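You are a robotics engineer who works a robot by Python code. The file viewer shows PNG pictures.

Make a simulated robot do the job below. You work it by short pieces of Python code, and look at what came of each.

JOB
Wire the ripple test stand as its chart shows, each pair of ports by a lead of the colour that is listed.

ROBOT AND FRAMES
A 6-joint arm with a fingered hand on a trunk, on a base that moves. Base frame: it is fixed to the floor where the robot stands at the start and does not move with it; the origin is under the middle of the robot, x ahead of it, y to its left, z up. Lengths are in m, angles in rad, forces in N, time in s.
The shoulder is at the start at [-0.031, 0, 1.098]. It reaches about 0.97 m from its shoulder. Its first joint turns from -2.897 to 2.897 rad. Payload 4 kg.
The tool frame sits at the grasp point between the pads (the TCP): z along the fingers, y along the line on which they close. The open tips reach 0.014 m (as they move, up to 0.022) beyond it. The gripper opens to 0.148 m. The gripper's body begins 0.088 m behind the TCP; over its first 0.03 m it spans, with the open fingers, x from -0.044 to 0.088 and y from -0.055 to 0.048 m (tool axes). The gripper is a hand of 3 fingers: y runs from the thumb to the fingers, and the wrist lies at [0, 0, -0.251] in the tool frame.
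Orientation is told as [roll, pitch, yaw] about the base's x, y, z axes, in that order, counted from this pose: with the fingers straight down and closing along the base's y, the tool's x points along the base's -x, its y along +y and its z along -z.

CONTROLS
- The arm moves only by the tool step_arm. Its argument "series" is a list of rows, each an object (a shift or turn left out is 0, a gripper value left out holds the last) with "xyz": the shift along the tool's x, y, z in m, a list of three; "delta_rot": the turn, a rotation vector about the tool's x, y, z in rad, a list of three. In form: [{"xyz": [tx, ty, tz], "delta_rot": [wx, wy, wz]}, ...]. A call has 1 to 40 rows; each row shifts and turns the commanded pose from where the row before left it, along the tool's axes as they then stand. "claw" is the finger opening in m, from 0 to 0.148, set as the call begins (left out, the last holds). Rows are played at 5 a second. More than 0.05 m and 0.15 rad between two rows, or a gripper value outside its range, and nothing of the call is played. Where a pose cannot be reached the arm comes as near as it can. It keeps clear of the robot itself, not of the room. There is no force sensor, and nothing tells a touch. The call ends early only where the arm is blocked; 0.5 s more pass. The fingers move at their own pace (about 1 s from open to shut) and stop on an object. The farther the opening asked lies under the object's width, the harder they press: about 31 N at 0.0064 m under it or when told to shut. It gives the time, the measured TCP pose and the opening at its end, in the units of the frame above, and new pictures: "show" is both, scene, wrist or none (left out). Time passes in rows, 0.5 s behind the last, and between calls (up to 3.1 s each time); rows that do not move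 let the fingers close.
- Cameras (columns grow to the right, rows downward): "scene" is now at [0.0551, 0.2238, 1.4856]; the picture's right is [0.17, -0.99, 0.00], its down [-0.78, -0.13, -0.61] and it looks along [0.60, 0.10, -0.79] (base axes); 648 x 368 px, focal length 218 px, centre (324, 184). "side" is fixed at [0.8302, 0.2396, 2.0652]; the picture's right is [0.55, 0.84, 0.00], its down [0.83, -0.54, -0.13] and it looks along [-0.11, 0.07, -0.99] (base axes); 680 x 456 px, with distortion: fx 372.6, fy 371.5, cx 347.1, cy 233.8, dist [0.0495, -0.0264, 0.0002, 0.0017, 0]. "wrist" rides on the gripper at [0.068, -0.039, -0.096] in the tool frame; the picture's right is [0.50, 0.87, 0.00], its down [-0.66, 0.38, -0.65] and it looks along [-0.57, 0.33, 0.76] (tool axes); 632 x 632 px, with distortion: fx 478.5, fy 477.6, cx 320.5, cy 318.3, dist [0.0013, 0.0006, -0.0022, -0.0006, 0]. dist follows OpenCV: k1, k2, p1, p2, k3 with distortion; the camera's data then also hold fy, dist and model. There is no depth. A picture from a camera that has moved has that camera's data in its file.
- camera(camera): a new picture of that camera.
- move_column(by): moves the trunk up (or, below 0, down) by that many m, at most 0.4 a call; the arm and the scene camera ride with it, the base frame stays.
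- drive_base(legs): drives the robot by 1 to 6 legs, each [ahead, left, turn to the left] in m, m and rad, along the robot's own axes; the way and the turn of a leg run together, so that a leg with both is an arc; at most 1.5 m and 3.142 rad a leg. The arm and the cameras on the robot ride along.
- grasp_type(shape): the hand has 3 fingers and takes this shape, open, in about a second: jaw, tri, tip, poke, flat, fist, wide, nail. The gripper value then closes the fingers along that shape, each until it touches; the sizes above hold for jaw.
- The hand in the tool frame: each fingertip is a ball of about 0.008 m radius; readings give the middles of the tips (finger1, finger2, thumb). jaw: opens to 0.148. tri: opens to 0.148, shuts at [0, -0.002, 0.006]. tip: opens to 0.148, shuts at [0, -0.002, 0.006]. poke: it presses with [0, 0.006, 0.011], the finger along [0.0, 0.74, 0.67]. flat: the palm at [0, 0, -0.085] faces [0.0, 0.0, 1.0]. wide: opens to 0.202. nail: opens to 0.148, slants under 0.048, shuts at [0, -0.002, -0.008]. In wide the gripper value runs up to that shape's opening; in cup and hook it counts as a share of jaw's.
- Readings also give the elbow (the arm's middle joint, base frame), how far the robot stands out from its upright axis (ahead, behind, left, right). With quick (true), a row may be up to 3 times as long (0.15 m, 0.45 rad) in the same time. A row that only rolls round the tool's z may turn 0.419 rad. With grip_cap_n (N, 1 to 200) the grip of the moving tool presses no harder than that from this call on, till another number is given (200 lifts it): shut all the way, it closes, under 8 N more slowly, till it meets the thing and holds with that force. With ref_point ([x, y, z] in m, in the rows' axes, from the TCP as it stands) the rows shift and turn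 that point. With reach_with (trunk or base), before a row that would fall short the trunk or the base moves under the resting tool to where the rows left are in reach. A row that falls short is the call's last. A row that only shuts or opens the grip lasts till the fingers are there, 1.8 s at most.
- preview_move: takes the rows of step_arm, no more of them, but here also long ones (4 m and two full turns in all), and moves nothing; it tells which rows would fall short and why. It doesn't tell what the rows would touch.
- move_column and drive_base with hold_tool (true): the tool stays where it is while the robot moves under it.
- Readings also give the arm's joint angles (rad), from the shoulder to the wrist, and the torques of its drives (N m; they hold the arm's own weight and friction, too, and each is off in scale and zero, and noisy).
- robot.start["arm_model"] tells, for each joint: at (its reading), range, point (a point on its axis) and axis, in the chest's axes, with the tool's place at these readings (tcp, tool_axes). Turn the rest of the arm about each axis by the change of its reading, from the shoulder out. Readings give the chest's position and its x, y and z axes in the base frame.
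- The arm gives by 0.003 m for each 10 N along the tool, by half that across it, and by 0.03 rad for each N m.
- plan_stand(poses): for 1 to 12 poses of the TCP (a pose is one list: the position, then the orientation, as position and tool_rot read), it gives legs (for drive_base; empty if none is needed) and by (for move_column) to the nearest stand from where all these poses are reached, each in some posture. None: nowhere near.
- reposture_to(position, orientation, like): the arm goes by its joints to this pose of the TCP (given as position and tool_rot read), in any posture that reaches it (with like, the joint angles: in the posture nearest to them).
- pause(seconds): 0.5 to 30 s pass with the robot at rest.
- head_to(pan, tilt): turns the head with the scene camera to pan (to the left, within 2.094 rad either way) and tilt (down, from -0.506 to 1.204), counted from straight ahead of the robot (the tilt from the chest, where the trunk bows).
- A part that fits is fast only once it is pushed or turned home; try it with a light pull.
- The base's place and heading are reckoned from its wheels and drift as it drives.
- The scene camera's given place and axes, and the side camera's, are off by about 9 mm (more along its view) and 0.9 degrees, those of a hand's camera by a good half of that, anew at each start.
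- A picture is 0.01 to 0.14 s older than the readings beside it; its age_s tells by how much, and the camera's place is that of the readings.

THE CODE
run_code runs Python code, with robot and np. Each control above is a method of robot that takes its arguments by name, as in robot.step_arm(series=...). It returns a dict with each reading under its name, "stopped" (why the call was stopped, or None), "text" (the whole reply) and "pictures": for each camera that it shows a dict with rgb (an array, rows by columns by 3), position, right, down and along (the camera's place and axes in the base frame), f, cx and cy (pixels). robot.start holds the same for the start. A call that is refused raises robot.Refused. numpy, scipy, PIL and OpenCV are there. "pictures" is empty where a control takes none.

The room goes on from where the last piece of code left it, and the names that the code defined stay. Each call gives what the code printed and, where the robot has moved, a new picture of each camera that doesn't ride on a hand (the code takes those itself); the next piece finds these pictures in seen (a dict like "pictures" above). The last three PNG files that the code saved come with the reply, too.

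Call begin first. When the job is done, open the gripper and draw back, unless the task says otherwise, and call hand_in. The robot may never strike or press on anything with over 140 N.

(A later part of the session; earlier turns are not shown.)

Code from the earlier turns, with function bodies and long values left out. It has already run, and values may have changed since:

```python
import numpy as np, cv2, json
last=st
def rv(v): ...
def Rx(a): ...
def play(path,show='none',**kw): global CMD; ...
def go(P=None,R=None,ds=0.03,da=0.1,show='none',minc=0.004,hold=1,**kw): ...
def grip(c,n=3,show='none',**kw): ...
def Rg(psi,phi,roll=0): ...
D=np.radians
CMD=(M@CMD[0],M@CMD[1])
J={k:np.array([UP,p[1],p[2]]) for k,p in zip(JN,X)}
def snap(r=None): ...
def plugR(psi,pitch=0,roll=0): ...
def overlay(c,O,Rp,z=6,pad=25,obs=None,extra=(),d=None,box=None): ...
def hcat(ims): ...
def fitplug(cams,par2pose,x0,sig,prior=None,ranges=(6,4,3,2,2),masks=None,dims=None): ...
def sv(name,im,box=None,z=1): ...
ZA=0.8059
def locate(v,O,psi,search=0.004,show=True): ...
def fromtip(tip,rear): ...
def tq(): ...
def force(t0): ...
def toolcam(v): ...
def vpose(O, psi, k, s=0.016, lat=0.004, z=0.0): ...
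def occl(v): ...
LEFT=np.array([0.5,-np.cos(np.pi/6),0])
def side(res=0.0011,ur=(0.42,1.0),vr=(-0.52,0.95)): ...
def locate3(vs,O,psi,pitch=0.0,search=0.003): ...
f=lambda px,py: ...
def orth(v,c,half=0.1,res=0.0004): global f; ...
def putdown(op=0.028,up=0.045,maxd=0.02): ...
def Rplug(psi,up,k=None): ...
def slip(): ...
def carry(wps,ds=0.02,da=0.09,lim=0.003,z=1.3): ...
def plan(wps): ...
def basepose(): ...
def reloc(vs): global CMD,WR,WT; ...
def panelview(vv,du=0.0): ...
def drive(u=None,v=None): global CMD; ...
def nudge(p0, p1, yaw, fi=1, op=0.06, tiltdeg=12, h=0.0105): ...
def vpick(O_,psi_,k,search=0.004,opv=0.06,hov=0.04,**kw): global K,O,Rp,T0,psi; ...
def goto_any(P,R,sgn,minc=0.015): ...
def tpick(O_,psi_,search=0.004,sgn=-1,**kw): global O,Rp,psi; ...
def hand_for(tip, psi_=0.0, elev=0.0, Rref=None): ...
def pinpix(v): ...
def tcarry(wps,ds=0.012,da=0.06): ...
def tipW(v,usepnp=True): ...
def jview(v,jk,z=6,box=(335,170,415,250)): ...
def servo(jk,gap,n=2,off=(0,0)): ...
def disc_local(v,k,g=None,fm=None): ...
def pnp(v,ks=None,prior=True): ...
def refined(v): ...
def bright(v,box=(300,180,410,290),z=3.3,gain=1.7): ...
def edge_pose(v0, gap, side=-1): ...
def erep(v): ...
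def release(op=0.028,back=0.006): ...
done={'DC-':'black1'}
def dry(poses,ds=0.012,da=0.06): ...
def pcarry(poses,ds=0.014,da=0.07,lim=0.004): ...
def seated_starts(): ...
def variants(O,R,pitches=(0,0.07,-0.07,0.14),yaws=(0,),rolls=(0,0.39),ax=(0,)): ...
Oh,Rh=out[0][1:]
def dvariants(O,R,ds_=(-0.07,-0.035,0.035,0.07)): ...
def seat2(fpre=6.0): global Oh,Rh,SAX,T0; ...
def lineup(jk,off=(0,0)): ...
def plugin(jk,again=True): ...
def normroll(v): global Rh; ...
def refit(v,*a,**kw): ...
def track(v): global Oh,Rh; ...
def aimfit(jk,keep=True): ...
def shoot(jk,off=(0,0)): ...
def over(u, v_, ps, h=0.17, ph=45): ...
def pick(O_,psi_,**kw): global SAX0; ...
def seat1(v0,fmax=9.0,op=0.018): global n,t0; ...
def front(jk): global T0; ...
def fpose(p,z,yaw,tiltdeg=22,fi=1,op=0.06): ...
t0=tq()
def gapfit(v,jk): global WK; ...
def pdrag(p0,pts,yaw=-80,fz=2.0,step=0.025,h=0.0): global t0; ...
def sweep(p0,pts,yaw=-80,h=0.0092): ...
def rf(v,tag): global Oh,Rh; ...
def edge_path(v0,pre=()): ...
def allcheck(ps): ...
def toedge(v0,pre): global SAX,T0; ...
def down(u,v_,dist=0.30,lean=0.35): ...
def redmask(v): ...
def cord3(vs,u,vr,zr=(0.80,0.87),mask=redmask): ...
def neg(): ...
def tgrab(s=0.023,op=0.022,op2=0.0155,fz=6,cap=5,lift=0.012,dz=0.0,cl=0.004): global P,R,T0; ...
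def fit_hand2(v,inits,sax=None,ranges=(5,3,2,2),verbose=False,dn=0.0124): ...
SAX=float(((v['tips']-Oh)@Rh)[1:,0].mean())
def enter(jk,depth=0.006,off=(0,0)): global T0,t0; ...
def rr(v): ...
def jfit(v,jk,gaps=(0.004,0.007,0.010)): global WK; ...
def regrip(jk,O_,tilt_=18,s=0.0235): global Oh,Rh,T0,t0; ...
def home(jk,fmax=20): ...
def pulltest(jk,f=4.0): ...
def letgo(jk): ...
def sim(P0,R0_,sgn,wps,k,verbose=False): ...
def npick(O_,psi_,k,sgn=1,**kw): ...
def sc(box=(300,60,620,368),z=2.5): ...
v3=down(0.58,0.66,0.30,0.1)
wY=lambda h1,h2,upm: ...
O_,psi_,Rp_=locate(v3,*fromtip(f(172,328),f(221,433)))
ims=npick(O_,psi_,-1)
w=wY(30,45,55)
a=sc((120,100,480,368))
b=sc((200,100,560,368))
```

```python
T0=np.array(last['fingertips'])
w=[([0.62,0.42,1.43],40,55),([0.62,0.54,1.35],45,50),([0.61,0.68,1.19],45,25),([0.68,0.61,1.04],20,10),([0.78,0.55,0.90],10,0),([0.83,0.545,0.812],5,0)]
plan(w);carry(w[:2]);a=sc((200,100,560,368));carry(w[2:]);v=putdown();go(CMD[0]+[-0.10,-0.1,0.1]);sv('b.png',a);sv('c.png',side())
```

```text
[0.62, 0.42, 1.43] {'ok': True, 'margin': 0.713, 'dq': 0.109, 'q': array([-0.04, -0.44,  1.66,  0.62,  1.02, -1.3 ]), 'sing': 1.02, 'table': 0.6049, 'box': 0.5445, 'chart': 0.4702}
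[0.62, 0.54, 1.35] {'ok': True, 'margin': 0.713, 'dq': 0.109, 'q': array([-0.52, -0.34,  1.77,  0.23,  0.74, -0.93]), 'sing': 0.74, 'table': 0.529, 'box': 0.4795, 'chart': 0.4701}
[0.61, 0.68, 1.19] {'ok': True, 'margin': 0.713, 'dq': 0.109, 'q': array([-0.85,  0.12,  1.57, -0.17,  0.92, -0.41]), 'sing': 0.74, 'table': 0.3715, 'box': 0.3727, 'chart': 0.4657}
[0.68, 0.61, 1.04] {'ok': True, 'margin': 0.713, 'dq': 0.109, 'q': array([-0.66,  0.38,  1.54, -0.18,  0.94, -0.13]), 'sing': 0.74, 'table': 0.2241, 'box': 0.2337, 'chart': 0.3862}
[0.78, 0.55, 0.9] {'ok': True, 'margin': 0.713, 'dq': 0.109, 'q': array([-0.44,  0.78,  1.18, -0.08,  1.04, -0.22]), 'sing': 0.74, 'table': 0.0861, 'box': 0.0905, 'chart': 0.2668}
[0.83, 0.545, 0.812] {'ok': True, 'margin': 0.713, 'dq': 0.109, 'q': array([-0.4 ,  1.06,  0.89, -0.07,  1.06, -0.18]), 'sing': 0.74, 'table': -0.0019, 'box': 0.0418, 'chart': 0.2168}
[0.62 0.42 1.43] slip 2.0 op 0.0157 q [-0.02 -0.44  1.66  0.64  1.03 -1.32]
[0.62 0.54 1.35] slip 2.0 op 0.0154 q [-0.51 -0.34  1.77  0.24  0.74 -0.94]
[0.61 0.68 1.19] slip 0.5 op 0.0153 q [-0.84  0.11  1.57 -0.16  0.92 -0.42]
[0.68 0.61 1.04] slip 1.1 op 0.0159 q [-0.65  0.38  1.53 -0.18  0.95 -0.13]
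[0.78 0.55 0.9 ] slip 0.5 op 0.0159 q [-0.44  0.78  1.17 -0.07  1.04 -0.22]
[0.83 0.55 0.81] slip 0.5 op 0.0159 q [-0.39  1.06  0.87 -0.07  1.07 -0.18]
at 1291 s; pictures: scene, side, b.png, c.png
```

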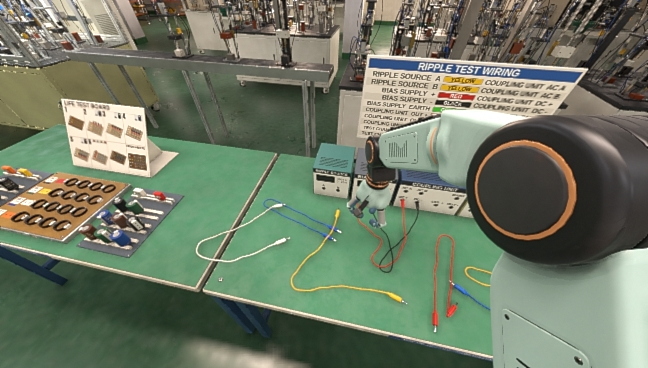

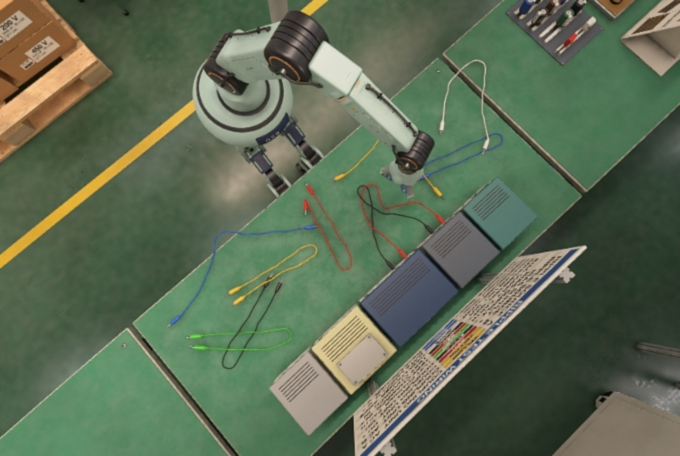

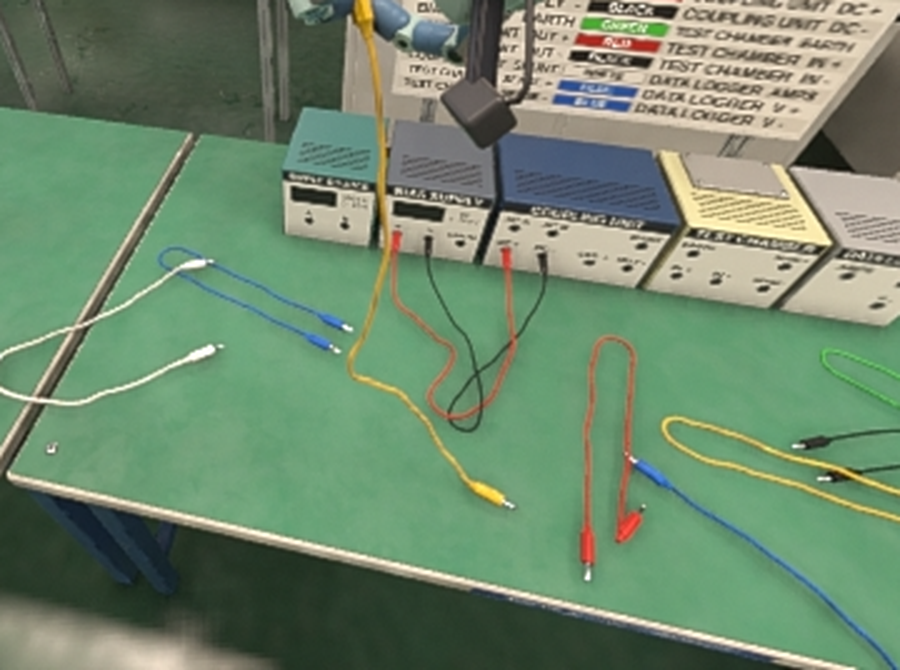

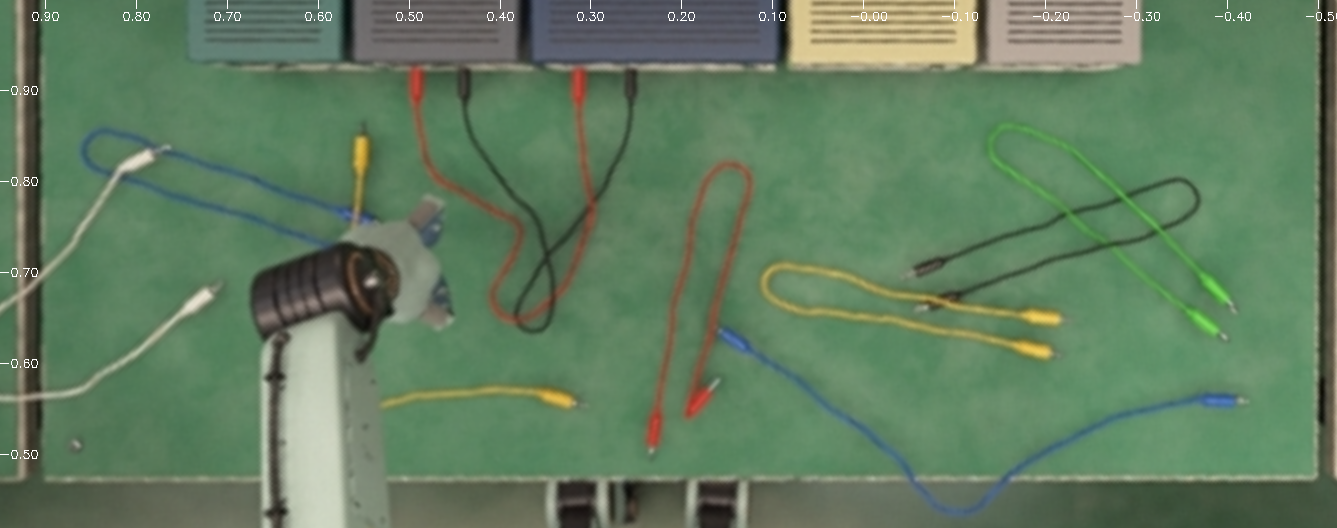

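```python
def pinch(O_,psi_,**kw):
    global SAX,T0
    neg();v,ims=pick(O_,psi_,**kw);SAX=float(((v['tips']-Oh)@Rh)[1:,0].mean())
    v=snap(grip(0.004,n=3,show='wrist',grip_cap_n=6));T0=np.array(last['fingertips']);print('r',rr(v));return v,ims
def aimpose(jk): return J[jk]+([-0.105,0,-0.008] if J[jk][2]>0.87 else [-0.06,0,0.0])
def bring(jk,pre=()):
    global T0
    ps=[hand_for(t_,D(h_),0) for t_,h_ in pre]+[hand_for(aimpose(jk))];c=allcheck(ps);print(c);assert c['ok'] and c['margin']>0.03 and c['box']>0.003
    for p_ in ps:
        v=snap(go(*p_,ds=0.014,da=0.07,show='wrist',minc=-0.004));print(np.round(p_[0],3),'r',rr(v),last['opening'])
        assert rr(v)[1:].mean()>11,'grip lost'
    return v,refit(v,pitches=(0,0.04,-0.04),rolls=(0,),dn=0.0128)
def enter(jk,depth=0.0105,off=(0,0)):
    global t0,T0
    ims=[];v=snap();r0=rr(v)[1:].mean();p_=pinpix(v).astype(int);log=[];res=False;tb=[tq()];t0=tb[0];off=np.array(off)*1e-3
    d=tipW(v)[0]-J[jk];nh=0
    for i in range(30):
        e=d[1:]-off;g=0.6 if i<2 else 0.4 if d[0]<0.0008 else 0.25
        fw=0.0018 if d[0]>0.004 else 0.0015 if (d[0]<-0.0035 or d[0]>0.0015) else 0.001
        if -0.003<d[0]<-0.0004 and np.linalg.norm(e)>0.0006 and nh<5: fw=0.0;nh+=1
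        v=snap(play([(CMD[0]+[fw,*(-g*e)],CMD[1])],show='wrist'));d=tipW(v)[0]-J[jk]
        if d[0]<-0.0013: tb.append(tq());t0=np.mean(tb[-4:],0)
        F=force(t0);dr=r0-rr(v)[1:].mean()
        log.append((d*1e3).round(1).tolist()+[round(float(-F[0]),1),round(float(dr),1)]);ims.append(jview(v,jk,3,(p_[0]-45,p_[1]-30,p_[0]+30,p_[1]+60)))
        if d[0]>depth or (d[0]>0.008 and F[0]<-6.5): res=True;break
        if -F[0]>(3.5 if d[0]<0.0015 else 5 if d[0]<0.004 else 7) or dr>2.2: break
    print(log[2:]);return res,ims[-8:]
def shoot(jk,off=(0,0)):
    v=snap(go(*hand_for(J[jk]+[-0.010,0,0]),ds=0.015,da=0.05,minc=-0.004,show='wrist'));i1=track(v)
    ok,im=enter(jk,off=off);print('entered',ok);v=snap();sv('b.png',hcat(im));sv('c.png',hcat([i1,overlay(toolcam(v),Oh,Rh,z=4,box=(240,180,400,380))]));return ok
v,ims=pinch(np.array([0.847,0.543,ZA]),D(-3),search=0.006)
v,i1=bring('B');sv('a.png',hcat(ims+[i1]))
```

```text
plug [0.8482 0.5475 0.8062] psi -0.4 roll -2.0 n 54 cost 27
down op 0.0145 err [-1.7  0.6 -0.3] tq [-0.72, -15.5, 0.89, -1.26, 0.33, 0.53, -0.14] [[-14.1, 1.6, 17.8], [-24.6, -12.0, 4.2], [-25.5, 12.7, 3.3]]
shut op 0.0135 err [-1.8 -0.4 -0.4] tq [-0.25, -16.56, 0.83, -0.88, 0.46, 0.52, -0.13] [[-20.7, -0.2, 15.4], [-23.7, -12.9, 5.8], [-25.9, 11.2, 4.5]]
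r [ 5.8 13.1 13.1]
held op 0.0132 tip [12.1  4.9 42.2] x [-1.5  0.8 -1.1  7.1  1.3  1.8] world psi,elev [ 1.7 -1.3] n 29 c 9.4 tips [[-16.8, 1.5, 15.6], [-23.7, -11.6, 4.7], [-23.5, 12.4, 2.4]]
SAX0 -21.3
r [ 6.6 13.6 14.4]
{'ok': True, 'margin': 0.782, 'dq': 0.04, 'q': array([-0.6 ,  0.8 ,  1.78,  0.93, -0.73,  0.56]), 'sing': 0.71, 'table': 0.0206, 'box': 0.0794, 'chart': 0.2694}
[0.82  0.562 0.858] r [ 6.6 13.9 14.4] 0.013
fit score 27.1 alt [] tip [14.2  5.  41.5] tilt 36.9 world [1.7 3. ] tips [[-16.6, 2.1, 15.4], [-24.6, -11.4, 5.8], [-23.5, 12.9, 2.3]]
at 1314 s; pictures: scene, side, a.png
```

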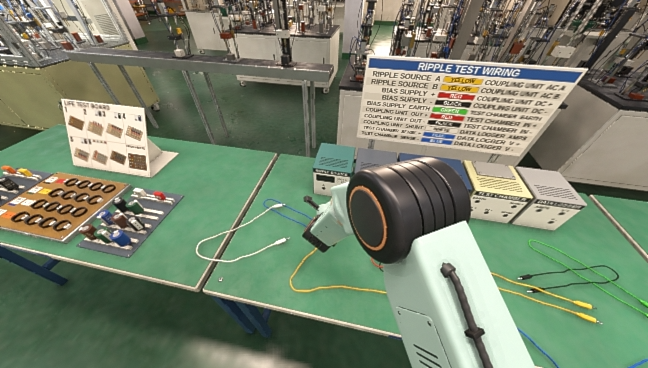

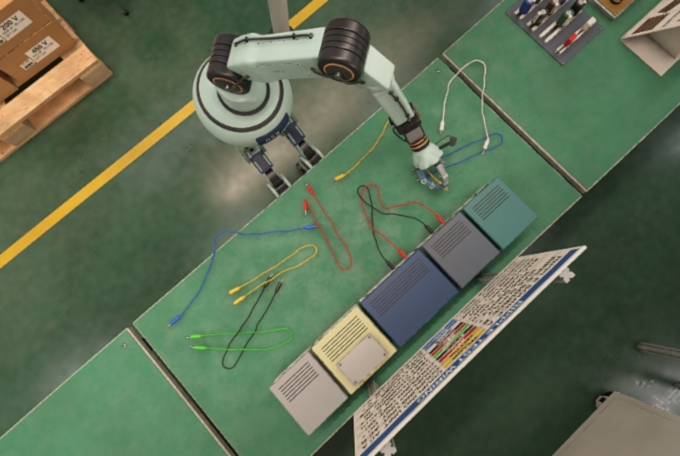

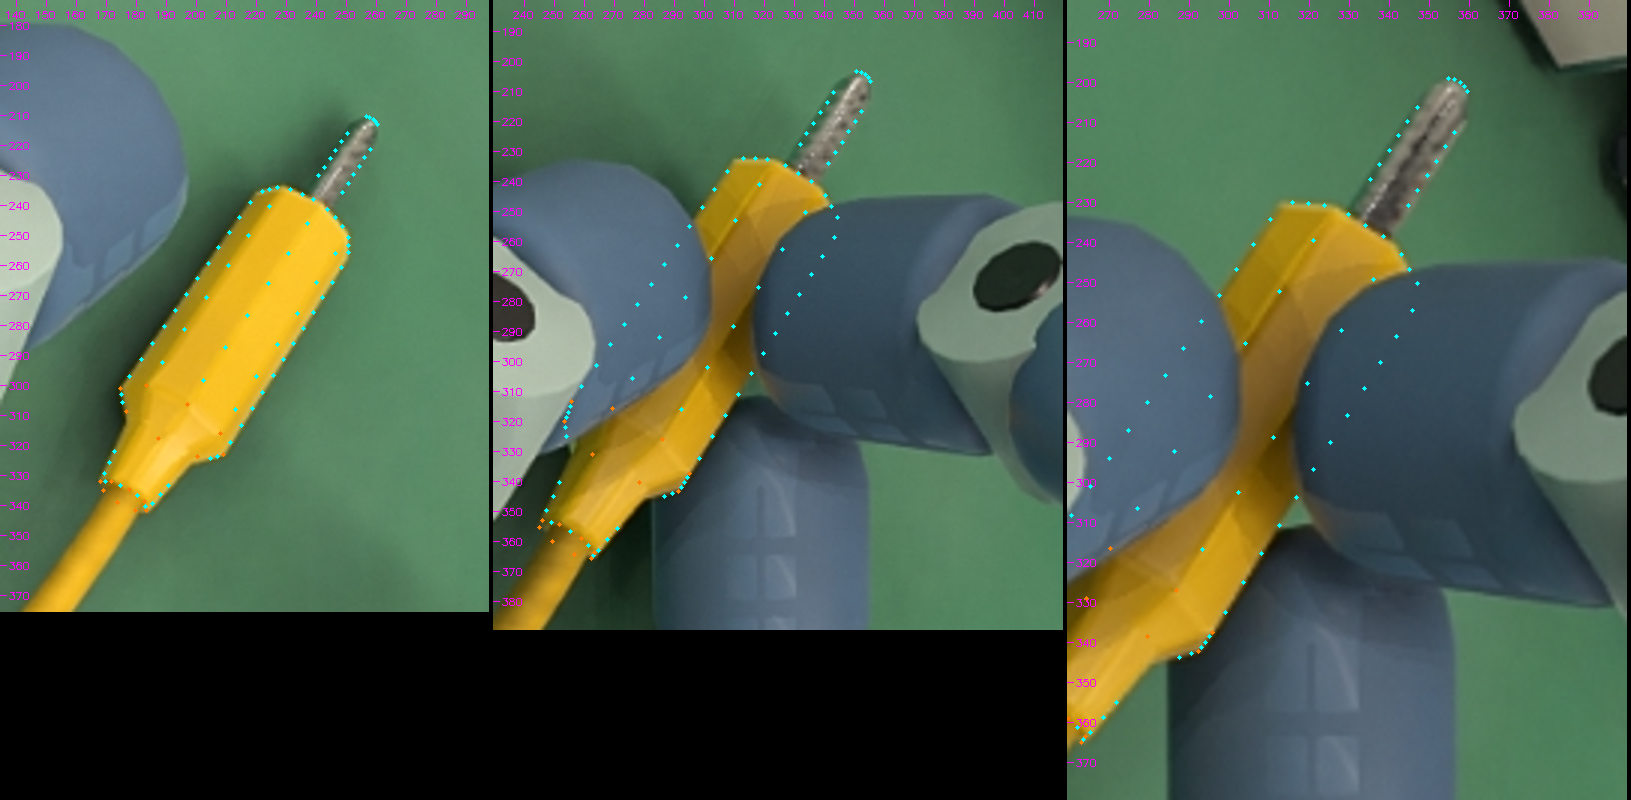

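```python
ok=shoot('B')
```

```text
track [ 0.3 -0.  -0.1]
[[-5.0, -0.4, -0.0, 0.5, 0.0], [-3.0, 0.1, 0.1, -0.0, 0.0], [-2.7, -1.0, 0.9, 0.1, 0.0], [-2.8, -0.2, -0.4, -0.6, 0.0], [-1.5, 0.2, -0.3, -0.5, 0.0], [-0.7, 0.4, -0.1, 0.3, 0.0], [-0.8, 0.3, -0.2, -0.2, 0.0], [0.6, -0.6, -0.3, 0.2, 0.0], [1.3, -0.0, 0.0, 1.0, 0.0], [2.8, 0.3, -0.0, -0.5, 0.0], [4.5, -0.3, -0.1, 0.9, 0.3], [5.9, 0.3, 1.5, 2.0, 0.6], [8.3, -0.1, 0.3, -0.1, 1.0], [9.5, 0.6, 0.5, 1.7, 2.0], [11.5, -0.4, 0.3, 3.6, 2.0]]
entered True
at 1324 s; pictures: scene, side, b.png, c.png
```

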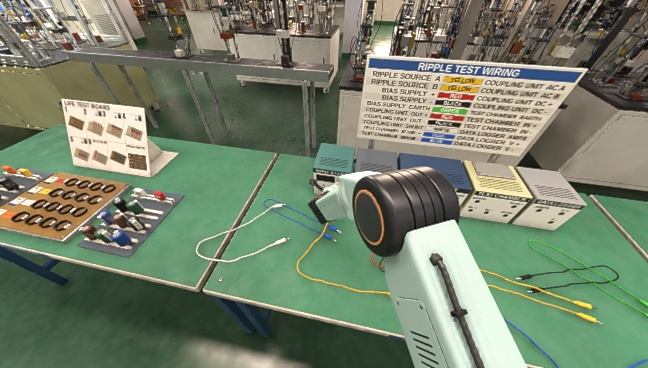

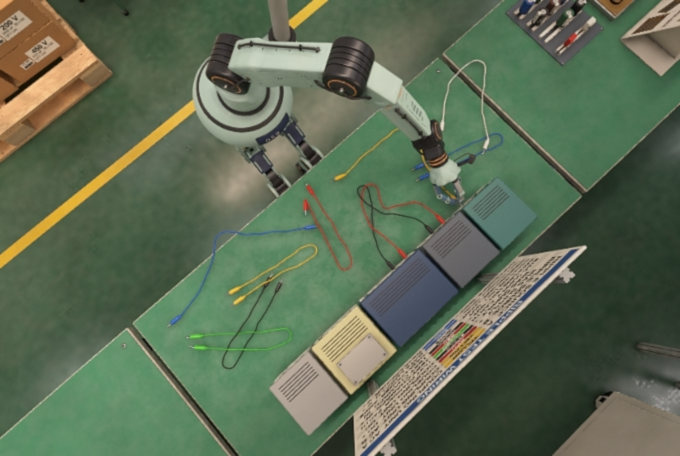

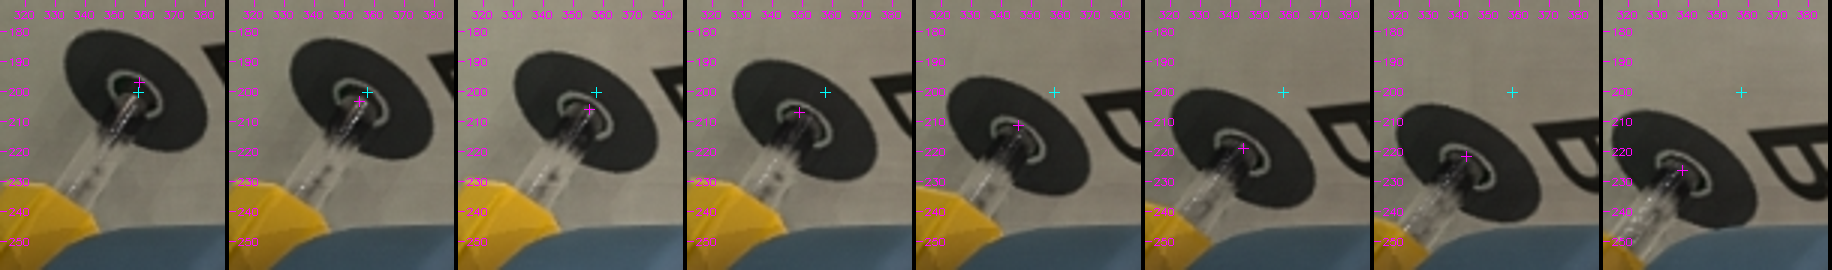

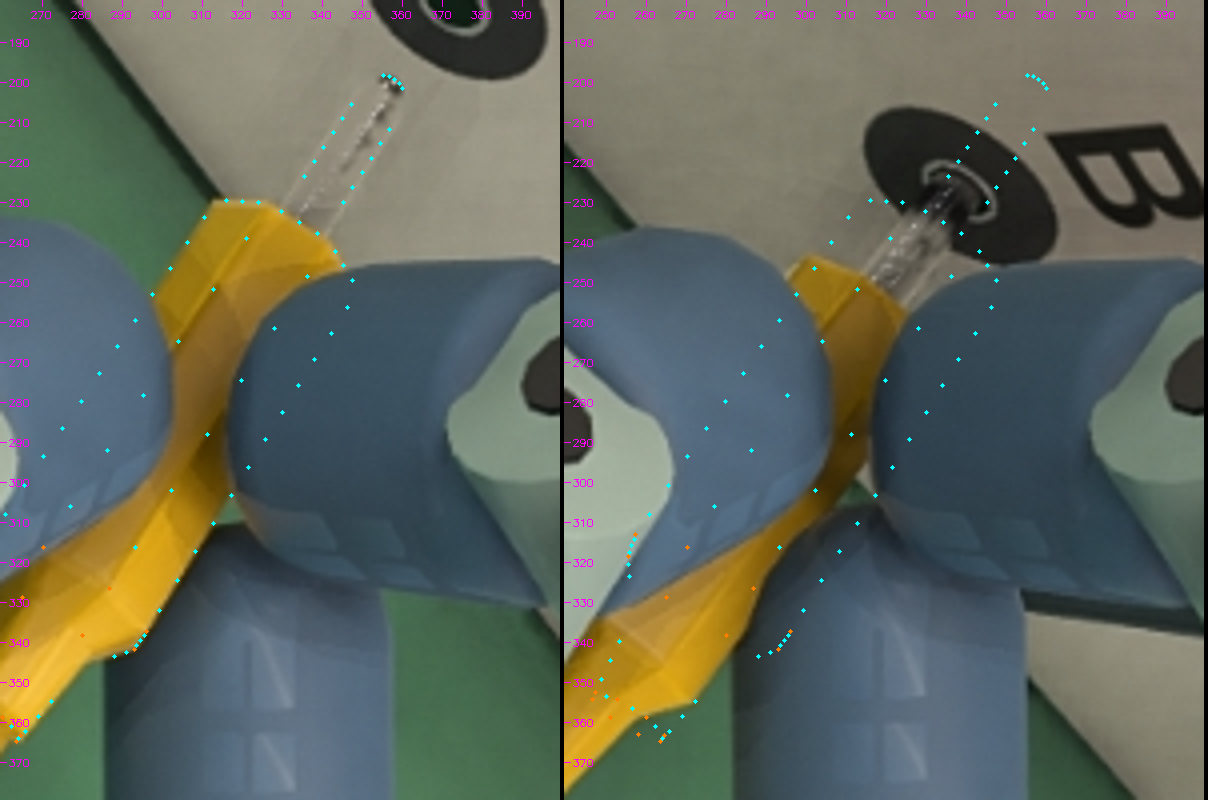

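```python
v=snap();x,pp,im=jfit(v,'B',gaps=(0.010,0.012,0.014));c=refined(v)
Tw=v['tips']@c['tool'][1].T+c['tool'][0];print(((Tw-pp[0])@plugR(x[3],x[4])*1e3).round(1),rr(v),last['opening'],force(t0).round(1))
sv('a.png',im)
```

```text
B gap mm 12.8 lat [-0.1  0. ] yaw,pitch [-0.6 -4.2] score 11.6
[[ -9.2  -1.1  17.7]
 [-17.2 -10.7   8.1]
 [-17.6  10.7   8.8]] [ 6.6 11.1 13.2] 0.0125 [-3.6 -0.1  1.4]
at 1324 s; pictures: a.png
```

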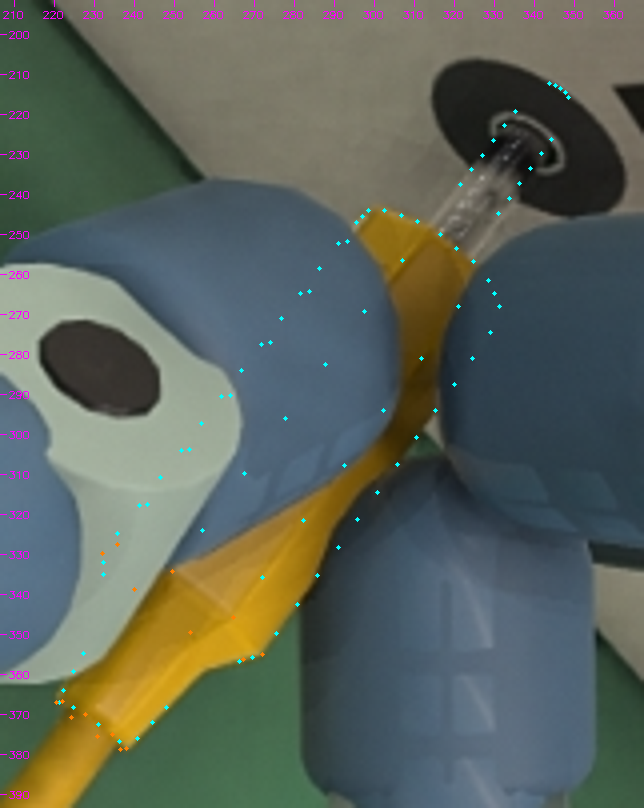

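```python
play([(CMD[0]+[-0.001,0,0.0005],CMD[1])])
v=snap(grip(0.026,n=5,show='wrist',grip_cap_n=200))
x,pp,im=jfit(v,'B',gaps=(0.010,0.012,0.014));sv('a.png',hcat([v['rgb'],im]))
```

```text
B gap mm 12.5 lat [-0.4  0.1] yaw,pitch [-0.2 -4. ] score 32.2
at 1326 s; pictures: scene, side, a.png
```

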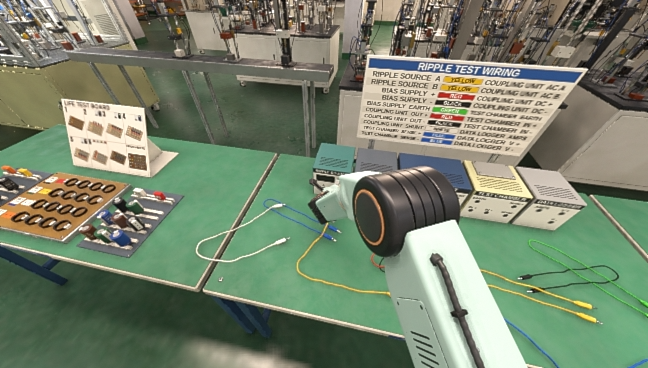

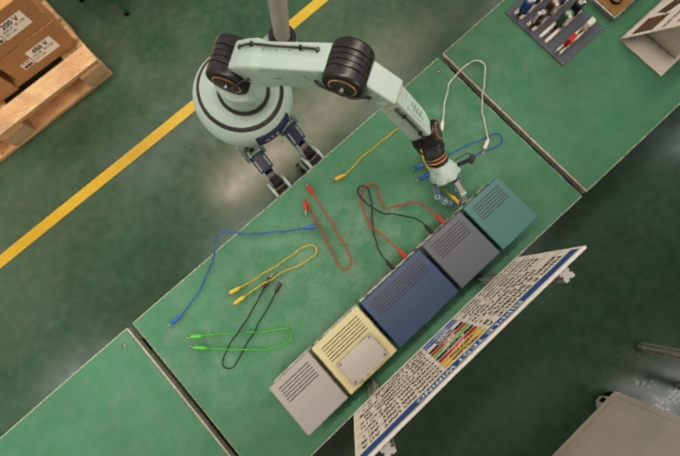

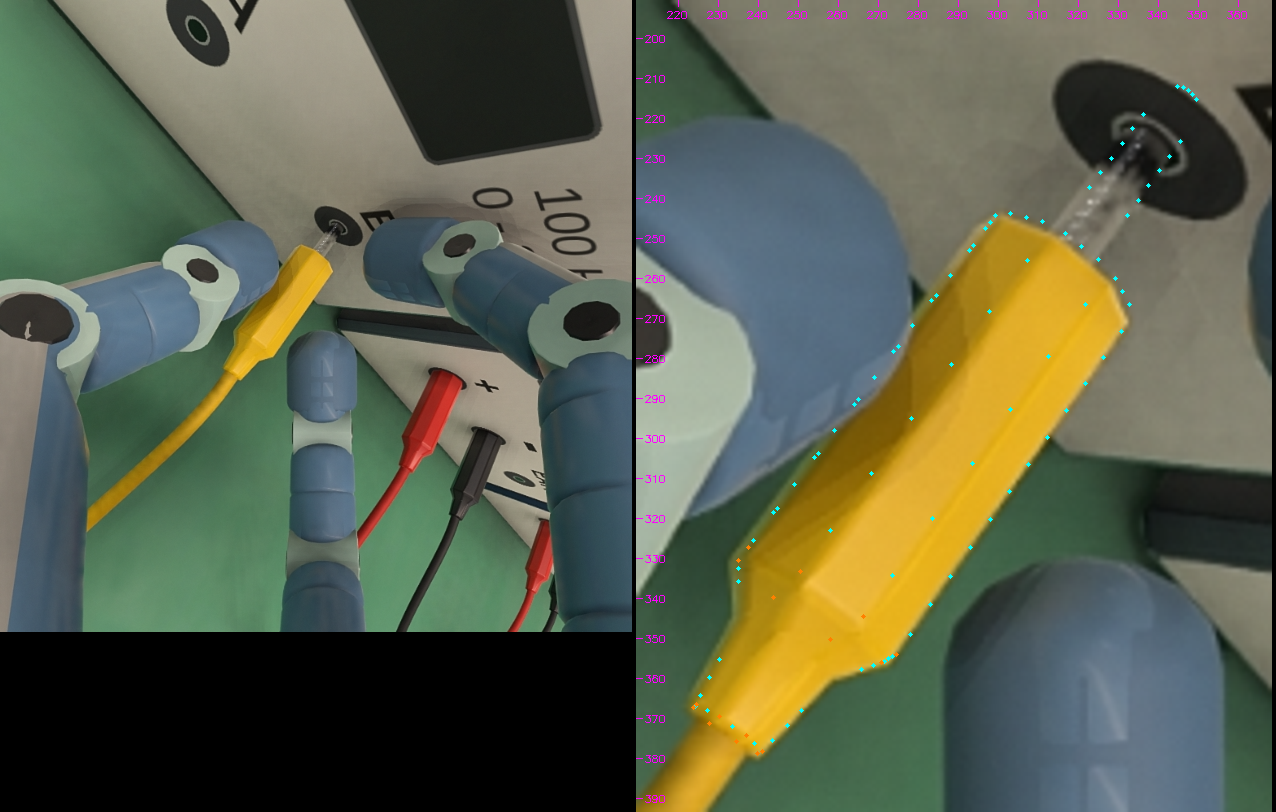

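```python
def regrip(jk,pp,tilt_=18,s=0.0235):
    global Oh,Rh,t0,T0
    O_,Rp_=pp;Cg=O_-Rp_[:,0]*s;Cn=np.array([Cg[0],J[jk][1],J[jk][2]]);Cg=Cg+0.25*(Cn-Cg)
    R=Rg(0,D(tilt_));P=Cg-R[:,2]*0.006
    grip(0.028,n=1,grip_cap_n=200)
    v=snap(go(P,R,ds=0.006,da=0.06,minc=-0.004,show='wrist',hold=2))
    for i in range(2):
        e=P-refined(v)['tool'][0]
        if np.linalg.norm(e)<0.0007: break
        v=snap(play([(CMD[0]+0.8*e,CMD[1])]*2,show='wrist'))
    Pt,Rt_=refined(v)['tool'];Oh=(Cg+[s,0,0]-Pt)@Rt_;Rh=Rt_.T@np.eye(3);t0=tq()
    grip(0.0,n=8,grip_cap_n=8)
    v=snap(play([(CMD[0]+(Cn-Cg),CMD[1])]*2,show='wrist',claw=0.0,grip_cap_n=14));T0=np.array(last['fingertips'])
    print('regrip err',((P-Pt)*1e3).round(1),'r',rr(v),'F',force(t0).round(1));return v
def finish(jk,gaps=(0.007,0.010,0.013),opened=False):
    if not opened:
        play([(CMD[0]+[-0.0008,0,0.0003],CMD[1])]);grip(0.028,n=5,grip_cap_n=200)
        go(CMD[0]+[-0.003,0,-0.003],ds=0.005,minc=-0.004)
    v=snap();x,pp,i0=jfit(v,jk,gaps=gaps);sv('a.png',hcat([v['rgb'],i0]))
    assert -x[0]<0.0155 and np.abs(x[3:5]).max()<0.2
    v=regrip(jk,pp);assert rr(v).min()>9.5
    v,i1=home(jk);pulltest(jk);x,i2=letgo(jk);sv('a.png',hcat([i0,i1,i2]));return x
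x=finish('B',gaps=(0.011,0.013),opened=True)
```

```text
B gap mm 12.9 lat [-0.4  0.1] yaw,pitch [ 0.2 -4.7] score 31.9
regrip err [ 0.6  0.2 -0.2] r [10.8 12.7 12.7] F [-0.1  0.3 -0.1]
[(6.8, 2.9, -0.1), (8.9, 4.5, 1.2), (11.2, 4.6, 1.6), (13.0, 7.6, 1.7), (14.0, 7.1, 1.3), (14.9, 10.0, 1.9), (15.9, 11.6, 1.4), (19.1, 7.5, 0.6), (20.0, 9.9, 1.4), (20.5, 15.7, 2.7), (21.0, 18.3, 2.3), (21.4, 20.6, 1.9)] lat [0.1 1.6] [-20.6   1.7   1.9] slip 1.7
pull [4.5 1.1 0.2] depth 19.2
re-press [-2.4  1.4  1.7]
B gap mm 1.0 lat [0.3 0.4] yaw,pitch [-0.8  0.5] score 45.1
at 1348 s; pictures: scene, side, a.png
```

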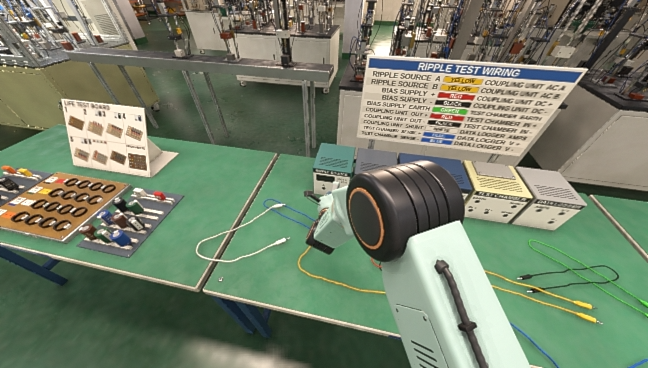

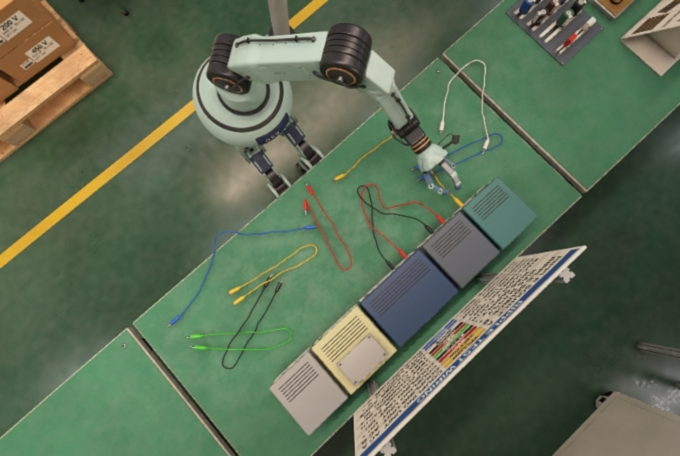

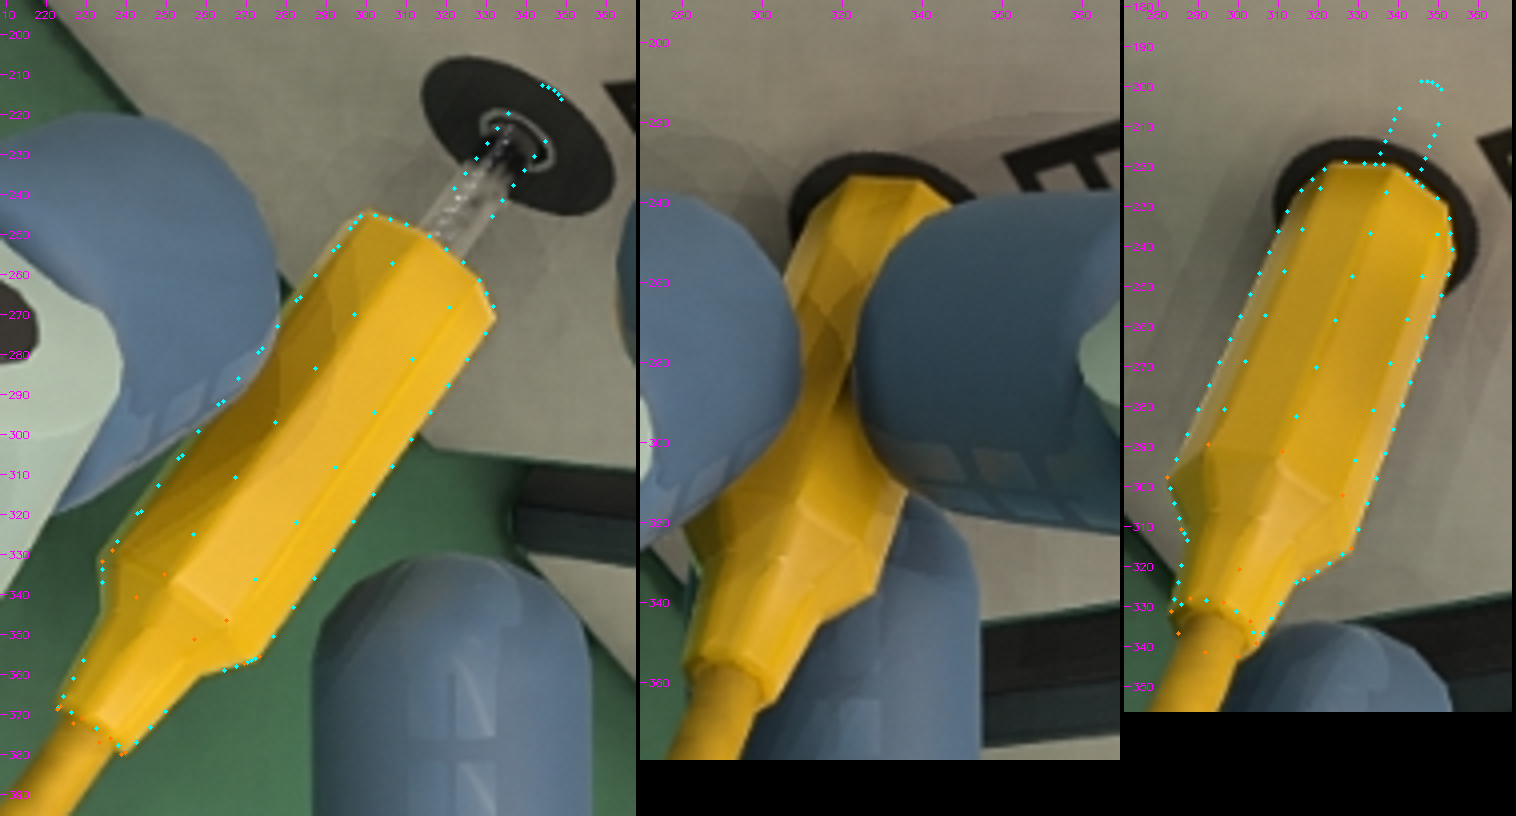

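```python
done['B']='Y1'
go(CMD[0]+[-0.03,0,0.05])
v,ims=pinch(np.array([0.558,0.315,ZA]),D(-100),search=0.008);sv('a.png',hcat(ims))
assert rr(v)[1:].mean()>12
v,i1=bring('ACB',[([0.58,0.30,0.90],-85),([0.68,0.27,0.97],-40),([0.79,0.255,0.95],-5)]);sv('b.png',hcat([v['rgb'],i1]))
```

```text
plug [0.5591 0.321  0.806 ] psi -107.5 roll 4.0 n 51 cost 12
down op 0.0154 err [ 0.6  0.3 -0.3] tq [-1.6, -17.3, 1.32, -2.95, 0.42, 0.66, -0.2] [[-11.0, 0.6, 21.2], [-23.0, -13.3, 3.5], [-23.7, 12.6, 3.5]]
shut op 0.0123 err [ 0.2  0.3 -1.9] tq [-1.87, -18.77, 0.8, -2.41, 0.26, -0.09, -0.16] [[-19.3, -0.3, 14.3], [-22.3, -13.7, 3.2], [-23.0, 10.1, 2.2]]
r [ 6.  14.8 11.7]
held op 0.0122 tip [11.1  7.7 41.5] x [-2.3 -0.6 -0.6  0.1  0.7 -1.2] world psi,elev [-109.    -0.6] n 29 c 13.6 tips [[-15.7, 1.5, 17.2], [-22.4, -12.5, 3.7], [-23.0, 12.7, 2.9]]
SAX0 -20.4
r [ 8.8 14.3 14.3]
{'ok': True, 'margin': 0.104, 'dq': 0.14, 'q': array([ 0.09,  0.5 ,  2.27, -0.14, -0.76,  1.1 ]), 'sing': 0.65, 'table': 0.0241, 'box': 0.1261, 'chart': 0.3161}
[0.577 0.342 0.912] r [ 8.8 14.3 14.4] 0.0116
[0.648 0.297 0.982] r [ 8.8 14.7 14.4] 0.0125
[0.748 0.259 0.962] r [ 8.8 13.7 14.4] 0.0122
[0.775 0.252 0.899] r [ 8.1 14.5 12.9] 0.0096
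fit score 22.5 alt [(20.9, 2.0)] tip [15.2 10.2 39.9] tilt 40.1 world [0.4 5.9] tips [[-16.0, 1.7, 15.2], [-23.5, -12.2, 3.8], [-23.9, 12.1, 2.3]]
at 1375 s; pictures: scene, side, a.png, b.png
```

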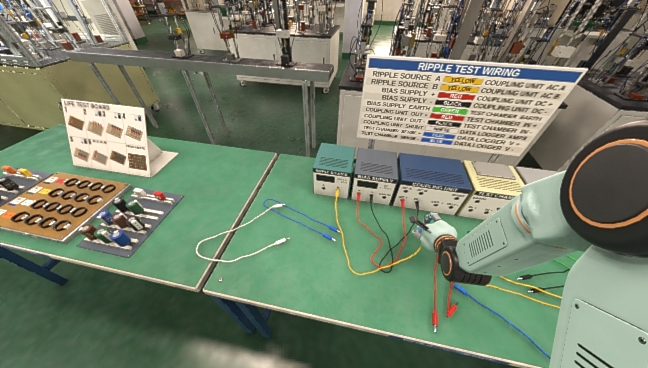

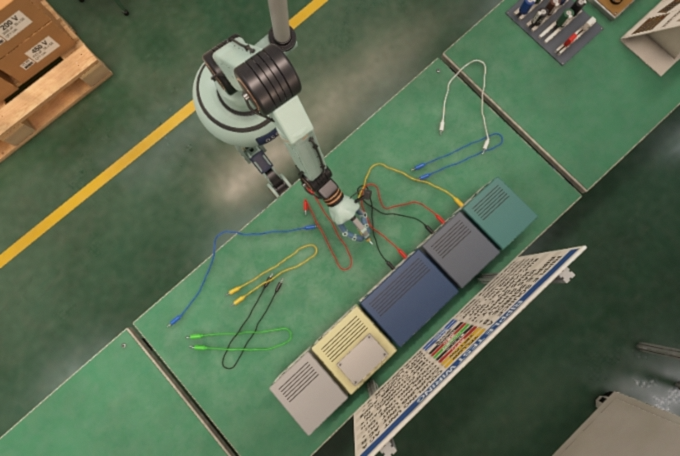

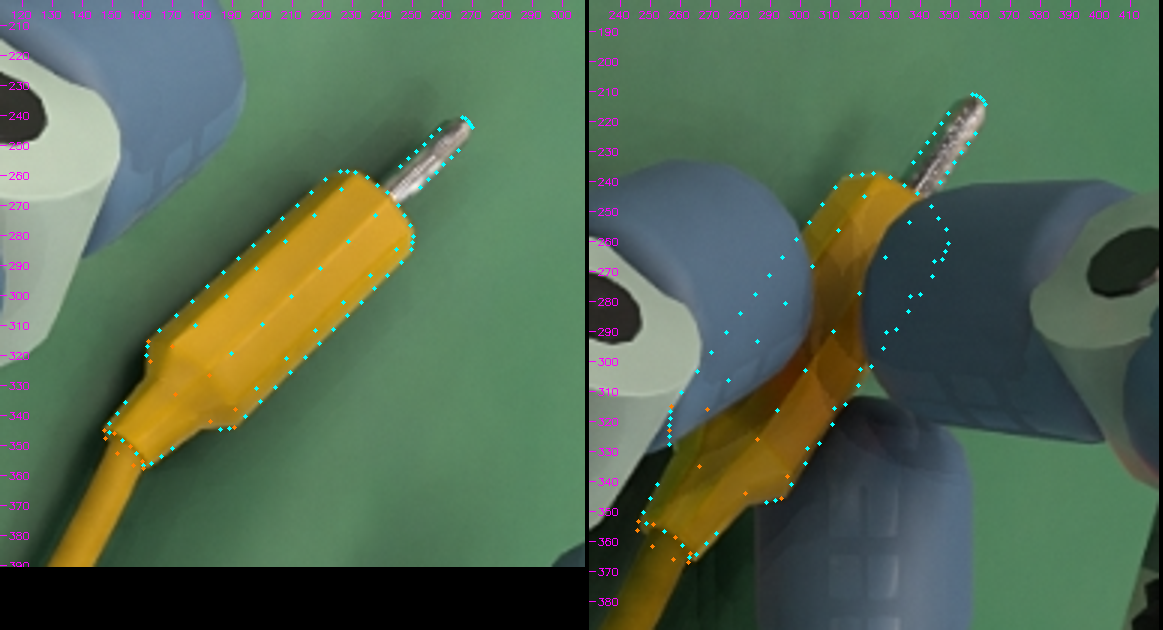

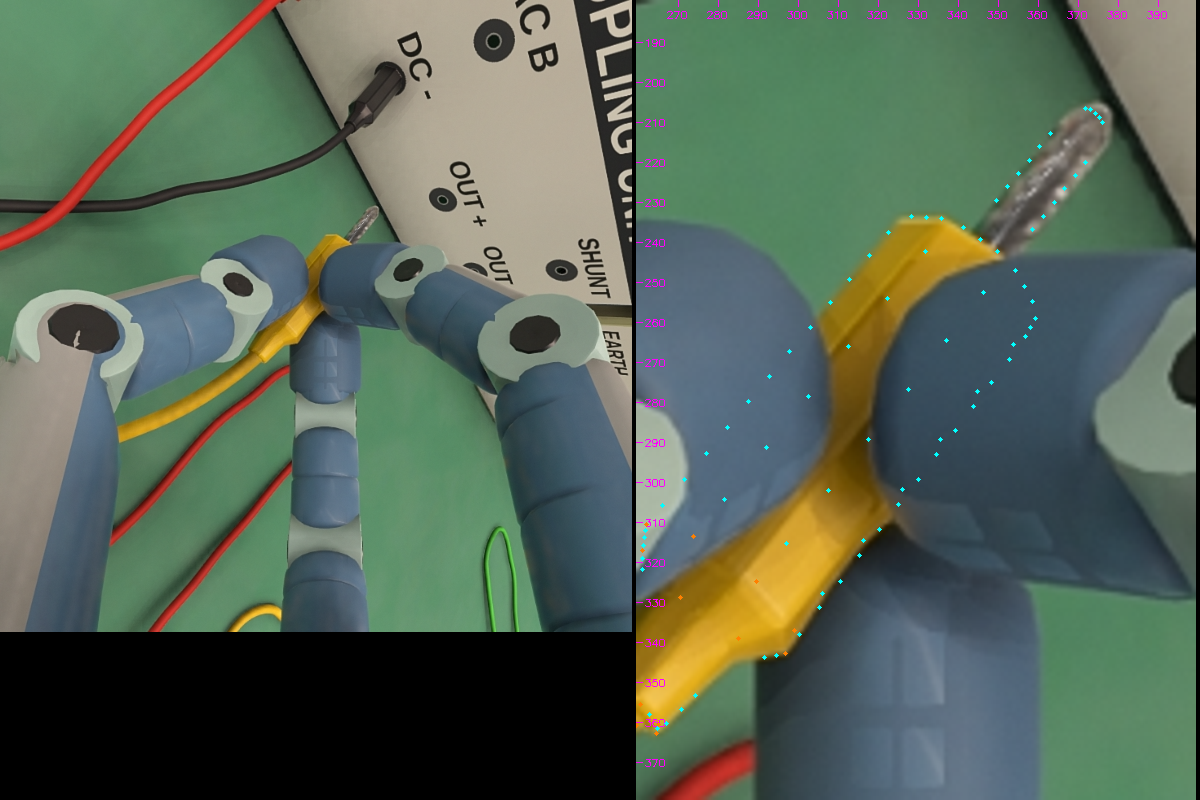

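```python
def _refit(v,tag='fit',keep=True,verbose=False,dn=0.0124,**kw):
    global Oh,Rh,SAX,REF
    out,c=fit_hand2(v,variants(Oh,Rh,**kw),SAX if keep else None,dn=dn)
    o2,c=fit_hand2(v,dvariants(*out[0][1:],ds_=(-0.07,-0.035,-0.015,0.015,0.035,0.07)),SAX if keep else None,ranges=(3,2,2),dn=dn);out=sorted(out+o2,key=lambda o:-o[0])
    sc_,Oh,Rh=out[0];normroll(v);q=(v['tips']-Oh)@Rh;REF=(Oh.copy(),Rh.copy())
    tip=Oh+Rh[:,0]*0.018;aw=v['tool'][1]@Rh[:,0];alt=[(round(o[0],1),round(float(np.linalg.norm(o[1]+o[2][:,0]*0.018-tip))*1e3,1)) for o in out[1:]]
    print(tag,'score',round(sc_,1),'alt',[a for a in alt if a[1]>0.8][:1],'tip',(tip*1e3).round(1),'tilt',np.degrees(np.arccos(Rh[2,0])).round(1),'world',np.degrees([np.arctan2(aw[1],aw[0]),np.arcsin(aw[2])]).round(1),'tips',(q*1e3).round(1).tolist())
    return overlay(c,Oh,Rh,z=4,box=(230,180,400,380))
def track(v,verbose=True):
    global Oh,Rh
    c=toolcam(v);m=occl(v);O0,R0_=REF;C0=O0-R0_[:,0]*0.023+R0_[:,2]*0.002;upv=np.cross(R0_[:,0],LEFT)
    def p2(x):
        M=rv(LEFT*x[4]+upv*x[5]);return C0+R0_@x[:3]+M@(O0-C0),M@R0_@Rx(x[3])
    p0=float(np.cross(R0_[:,0],Rh[:,0])@LEFT)
    x,inf=fitplug([c],p2,np.array([0,0,0,0,p0,0]),np.array([.0002,.00015,.0004,.05,.05,.006]),masks=[m],ranges=(4,3,2,2))
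    Oh,Rh=p2(x);d=Oh+Rh[:,0]*0.018-O0-R0_[:,0]*0.018
    if verbose: print('track',(d*1e3).round(1));return overlay(c,Oh,Rh,z=4,box=(230,180,400,380))
    return float(d@upv)
def enter(jk,depth=0.0075,off=(0,0)):
    global t0,T0
    ims=[];v=snap();r0=rr(v)[1:].mean();p_=pinpix(v).astype(int);log=[];res=False;tb=[tq()];t0=tb[0];off=np.array(off)*1e-3
    d=tipW(v)[0]-J[jk];nh=0;tr=0
    for i in range(30):
        e=d[1:]-off;g=0.6 if i<2 else 0.4 if d[0]<0.0008 else 0.25
        fw=0.0015 if (d[0]<-0.0035 or d[0]>0.0015) else 0.001
        if -0.003<d[0]<-0.0004 and np.linalg.norm(e)>0.0006 and nh<5: fw=0.0;nh+=1
        v=snap(play([(CMD[0]+[fw,*(-g*e)]-np.array([0,0,0.0003*(d[0]>0.002)]),CMD[1])],show='wrist'))
        if d[0]<-0.003: tr=track(v,False)
        d=tipW(v)[0]-J[jk]
        if d[0]<-0.0013: tb.append(tq());t0=np.mean(tb[-4:],0)
        F=force(t0);dr=r0-rr(v)[1:].mean()
        log.append((d*1e3).round(1).tolist()+[round(float(-F[0]),1),round(float(dr),1),round(tr*1e3,1)]);ims.append(jview(v,jk,3,(p_[0]-45,p_[1]-30,p_[0]+30,p_[1]+60)))
        if d[0]>depth or (d[0]>0.0062 and (F[0]<-5 or dr>1.5)): res=True;break
        if -F[0]>(3.5 if d[0]<0.0015 else 5 if d[0]<0.004 else 7) or dr>2.2: break
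    print(log);return res,ims[-8:]
def shoot(jk,off=(0,0)):
    v=snap(go(*hand_for(J[jk]+[-0.011,0,0]),ds=0.012,da=0.05,minc=-0.004,show='wrist'));i1=track(v)
    ok,im=enter(jk,off=off);print('entered',ok);v=snap();sv('b.png',hcat(im));sv('c.png',hcat([i1,overlay(toolcam(v),Oh,Rh,z=4,box=(230,180,400,380))]));return ok
v=snap(go(*hand_for(aimpose('ACB')+[-0.012,0,0]),ds=0.01,da=0.04,show='wrist',minc=-0.004,hold=3))
i1=refit(v,pitches=(0,0.04,-0.04),rolls=(0,),dn=0.0128);sv('a.png',i1);print(rr(v))
ok=shoot('ACB')
```

```text
fit score 23.7 alt [] tip [16.9 10.5 38.7] tilt 44.1 world [1.3 4.1] tips [[-15.0, 0.1, 15.7], [-23.7, -12.1, 3.3], [-23.5, 12.2, 4.7]]
[ 8.1 14.5 12.9]
track [ 0.2 -0.2  0.2]
[[-8.3, -0.3, -0.0, -0.3, 0.0, -0.1], [-7.3, 0.1, 0.6, 1.1, 0.0, -0.1], [-6.3, 0.5, 1.5, 0.7, 0.0, 0.7], [-4.1, 0.7, -0.5, -0.2, 0.0, -0.1], [-2.9, 0.1, 2.1, -0.4, 0.0, 1.5], [-2.9, 0.0, 0.5, 0.4, -0.5, 1.5], [-1.9, 0.2, 0.6, -0.3, -0.5, 1.5], [-0.5, -0.5, 0.6, -0.6, -0.5, 1.5], [-0.6, -0.5, 0.5, -1.8, -0.5, 1.5], [-0.8, -0.5, -0.6, -0.1, -0.5, 1.5], [-0.9, 0.5, -0.6, -1.5, -0.5, 1.5], [-0.9, 0.5, -0.5, -0.8, -0.5, 1.5], [0.1, 0.7, -0.6, -1.3, -0.5, 1.5], [1.0, -0.0, 0.5, -0.3, 0.4, 1.5], [1.0, -0.0, 0.7, 1.0, 0.7, 1.5], [2.7, -0.4, 0.8, 1.0, 2.2, 1.5]]
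entered False
at 1386 s; pictures: scene, side, a.png, b.png, c.png
```

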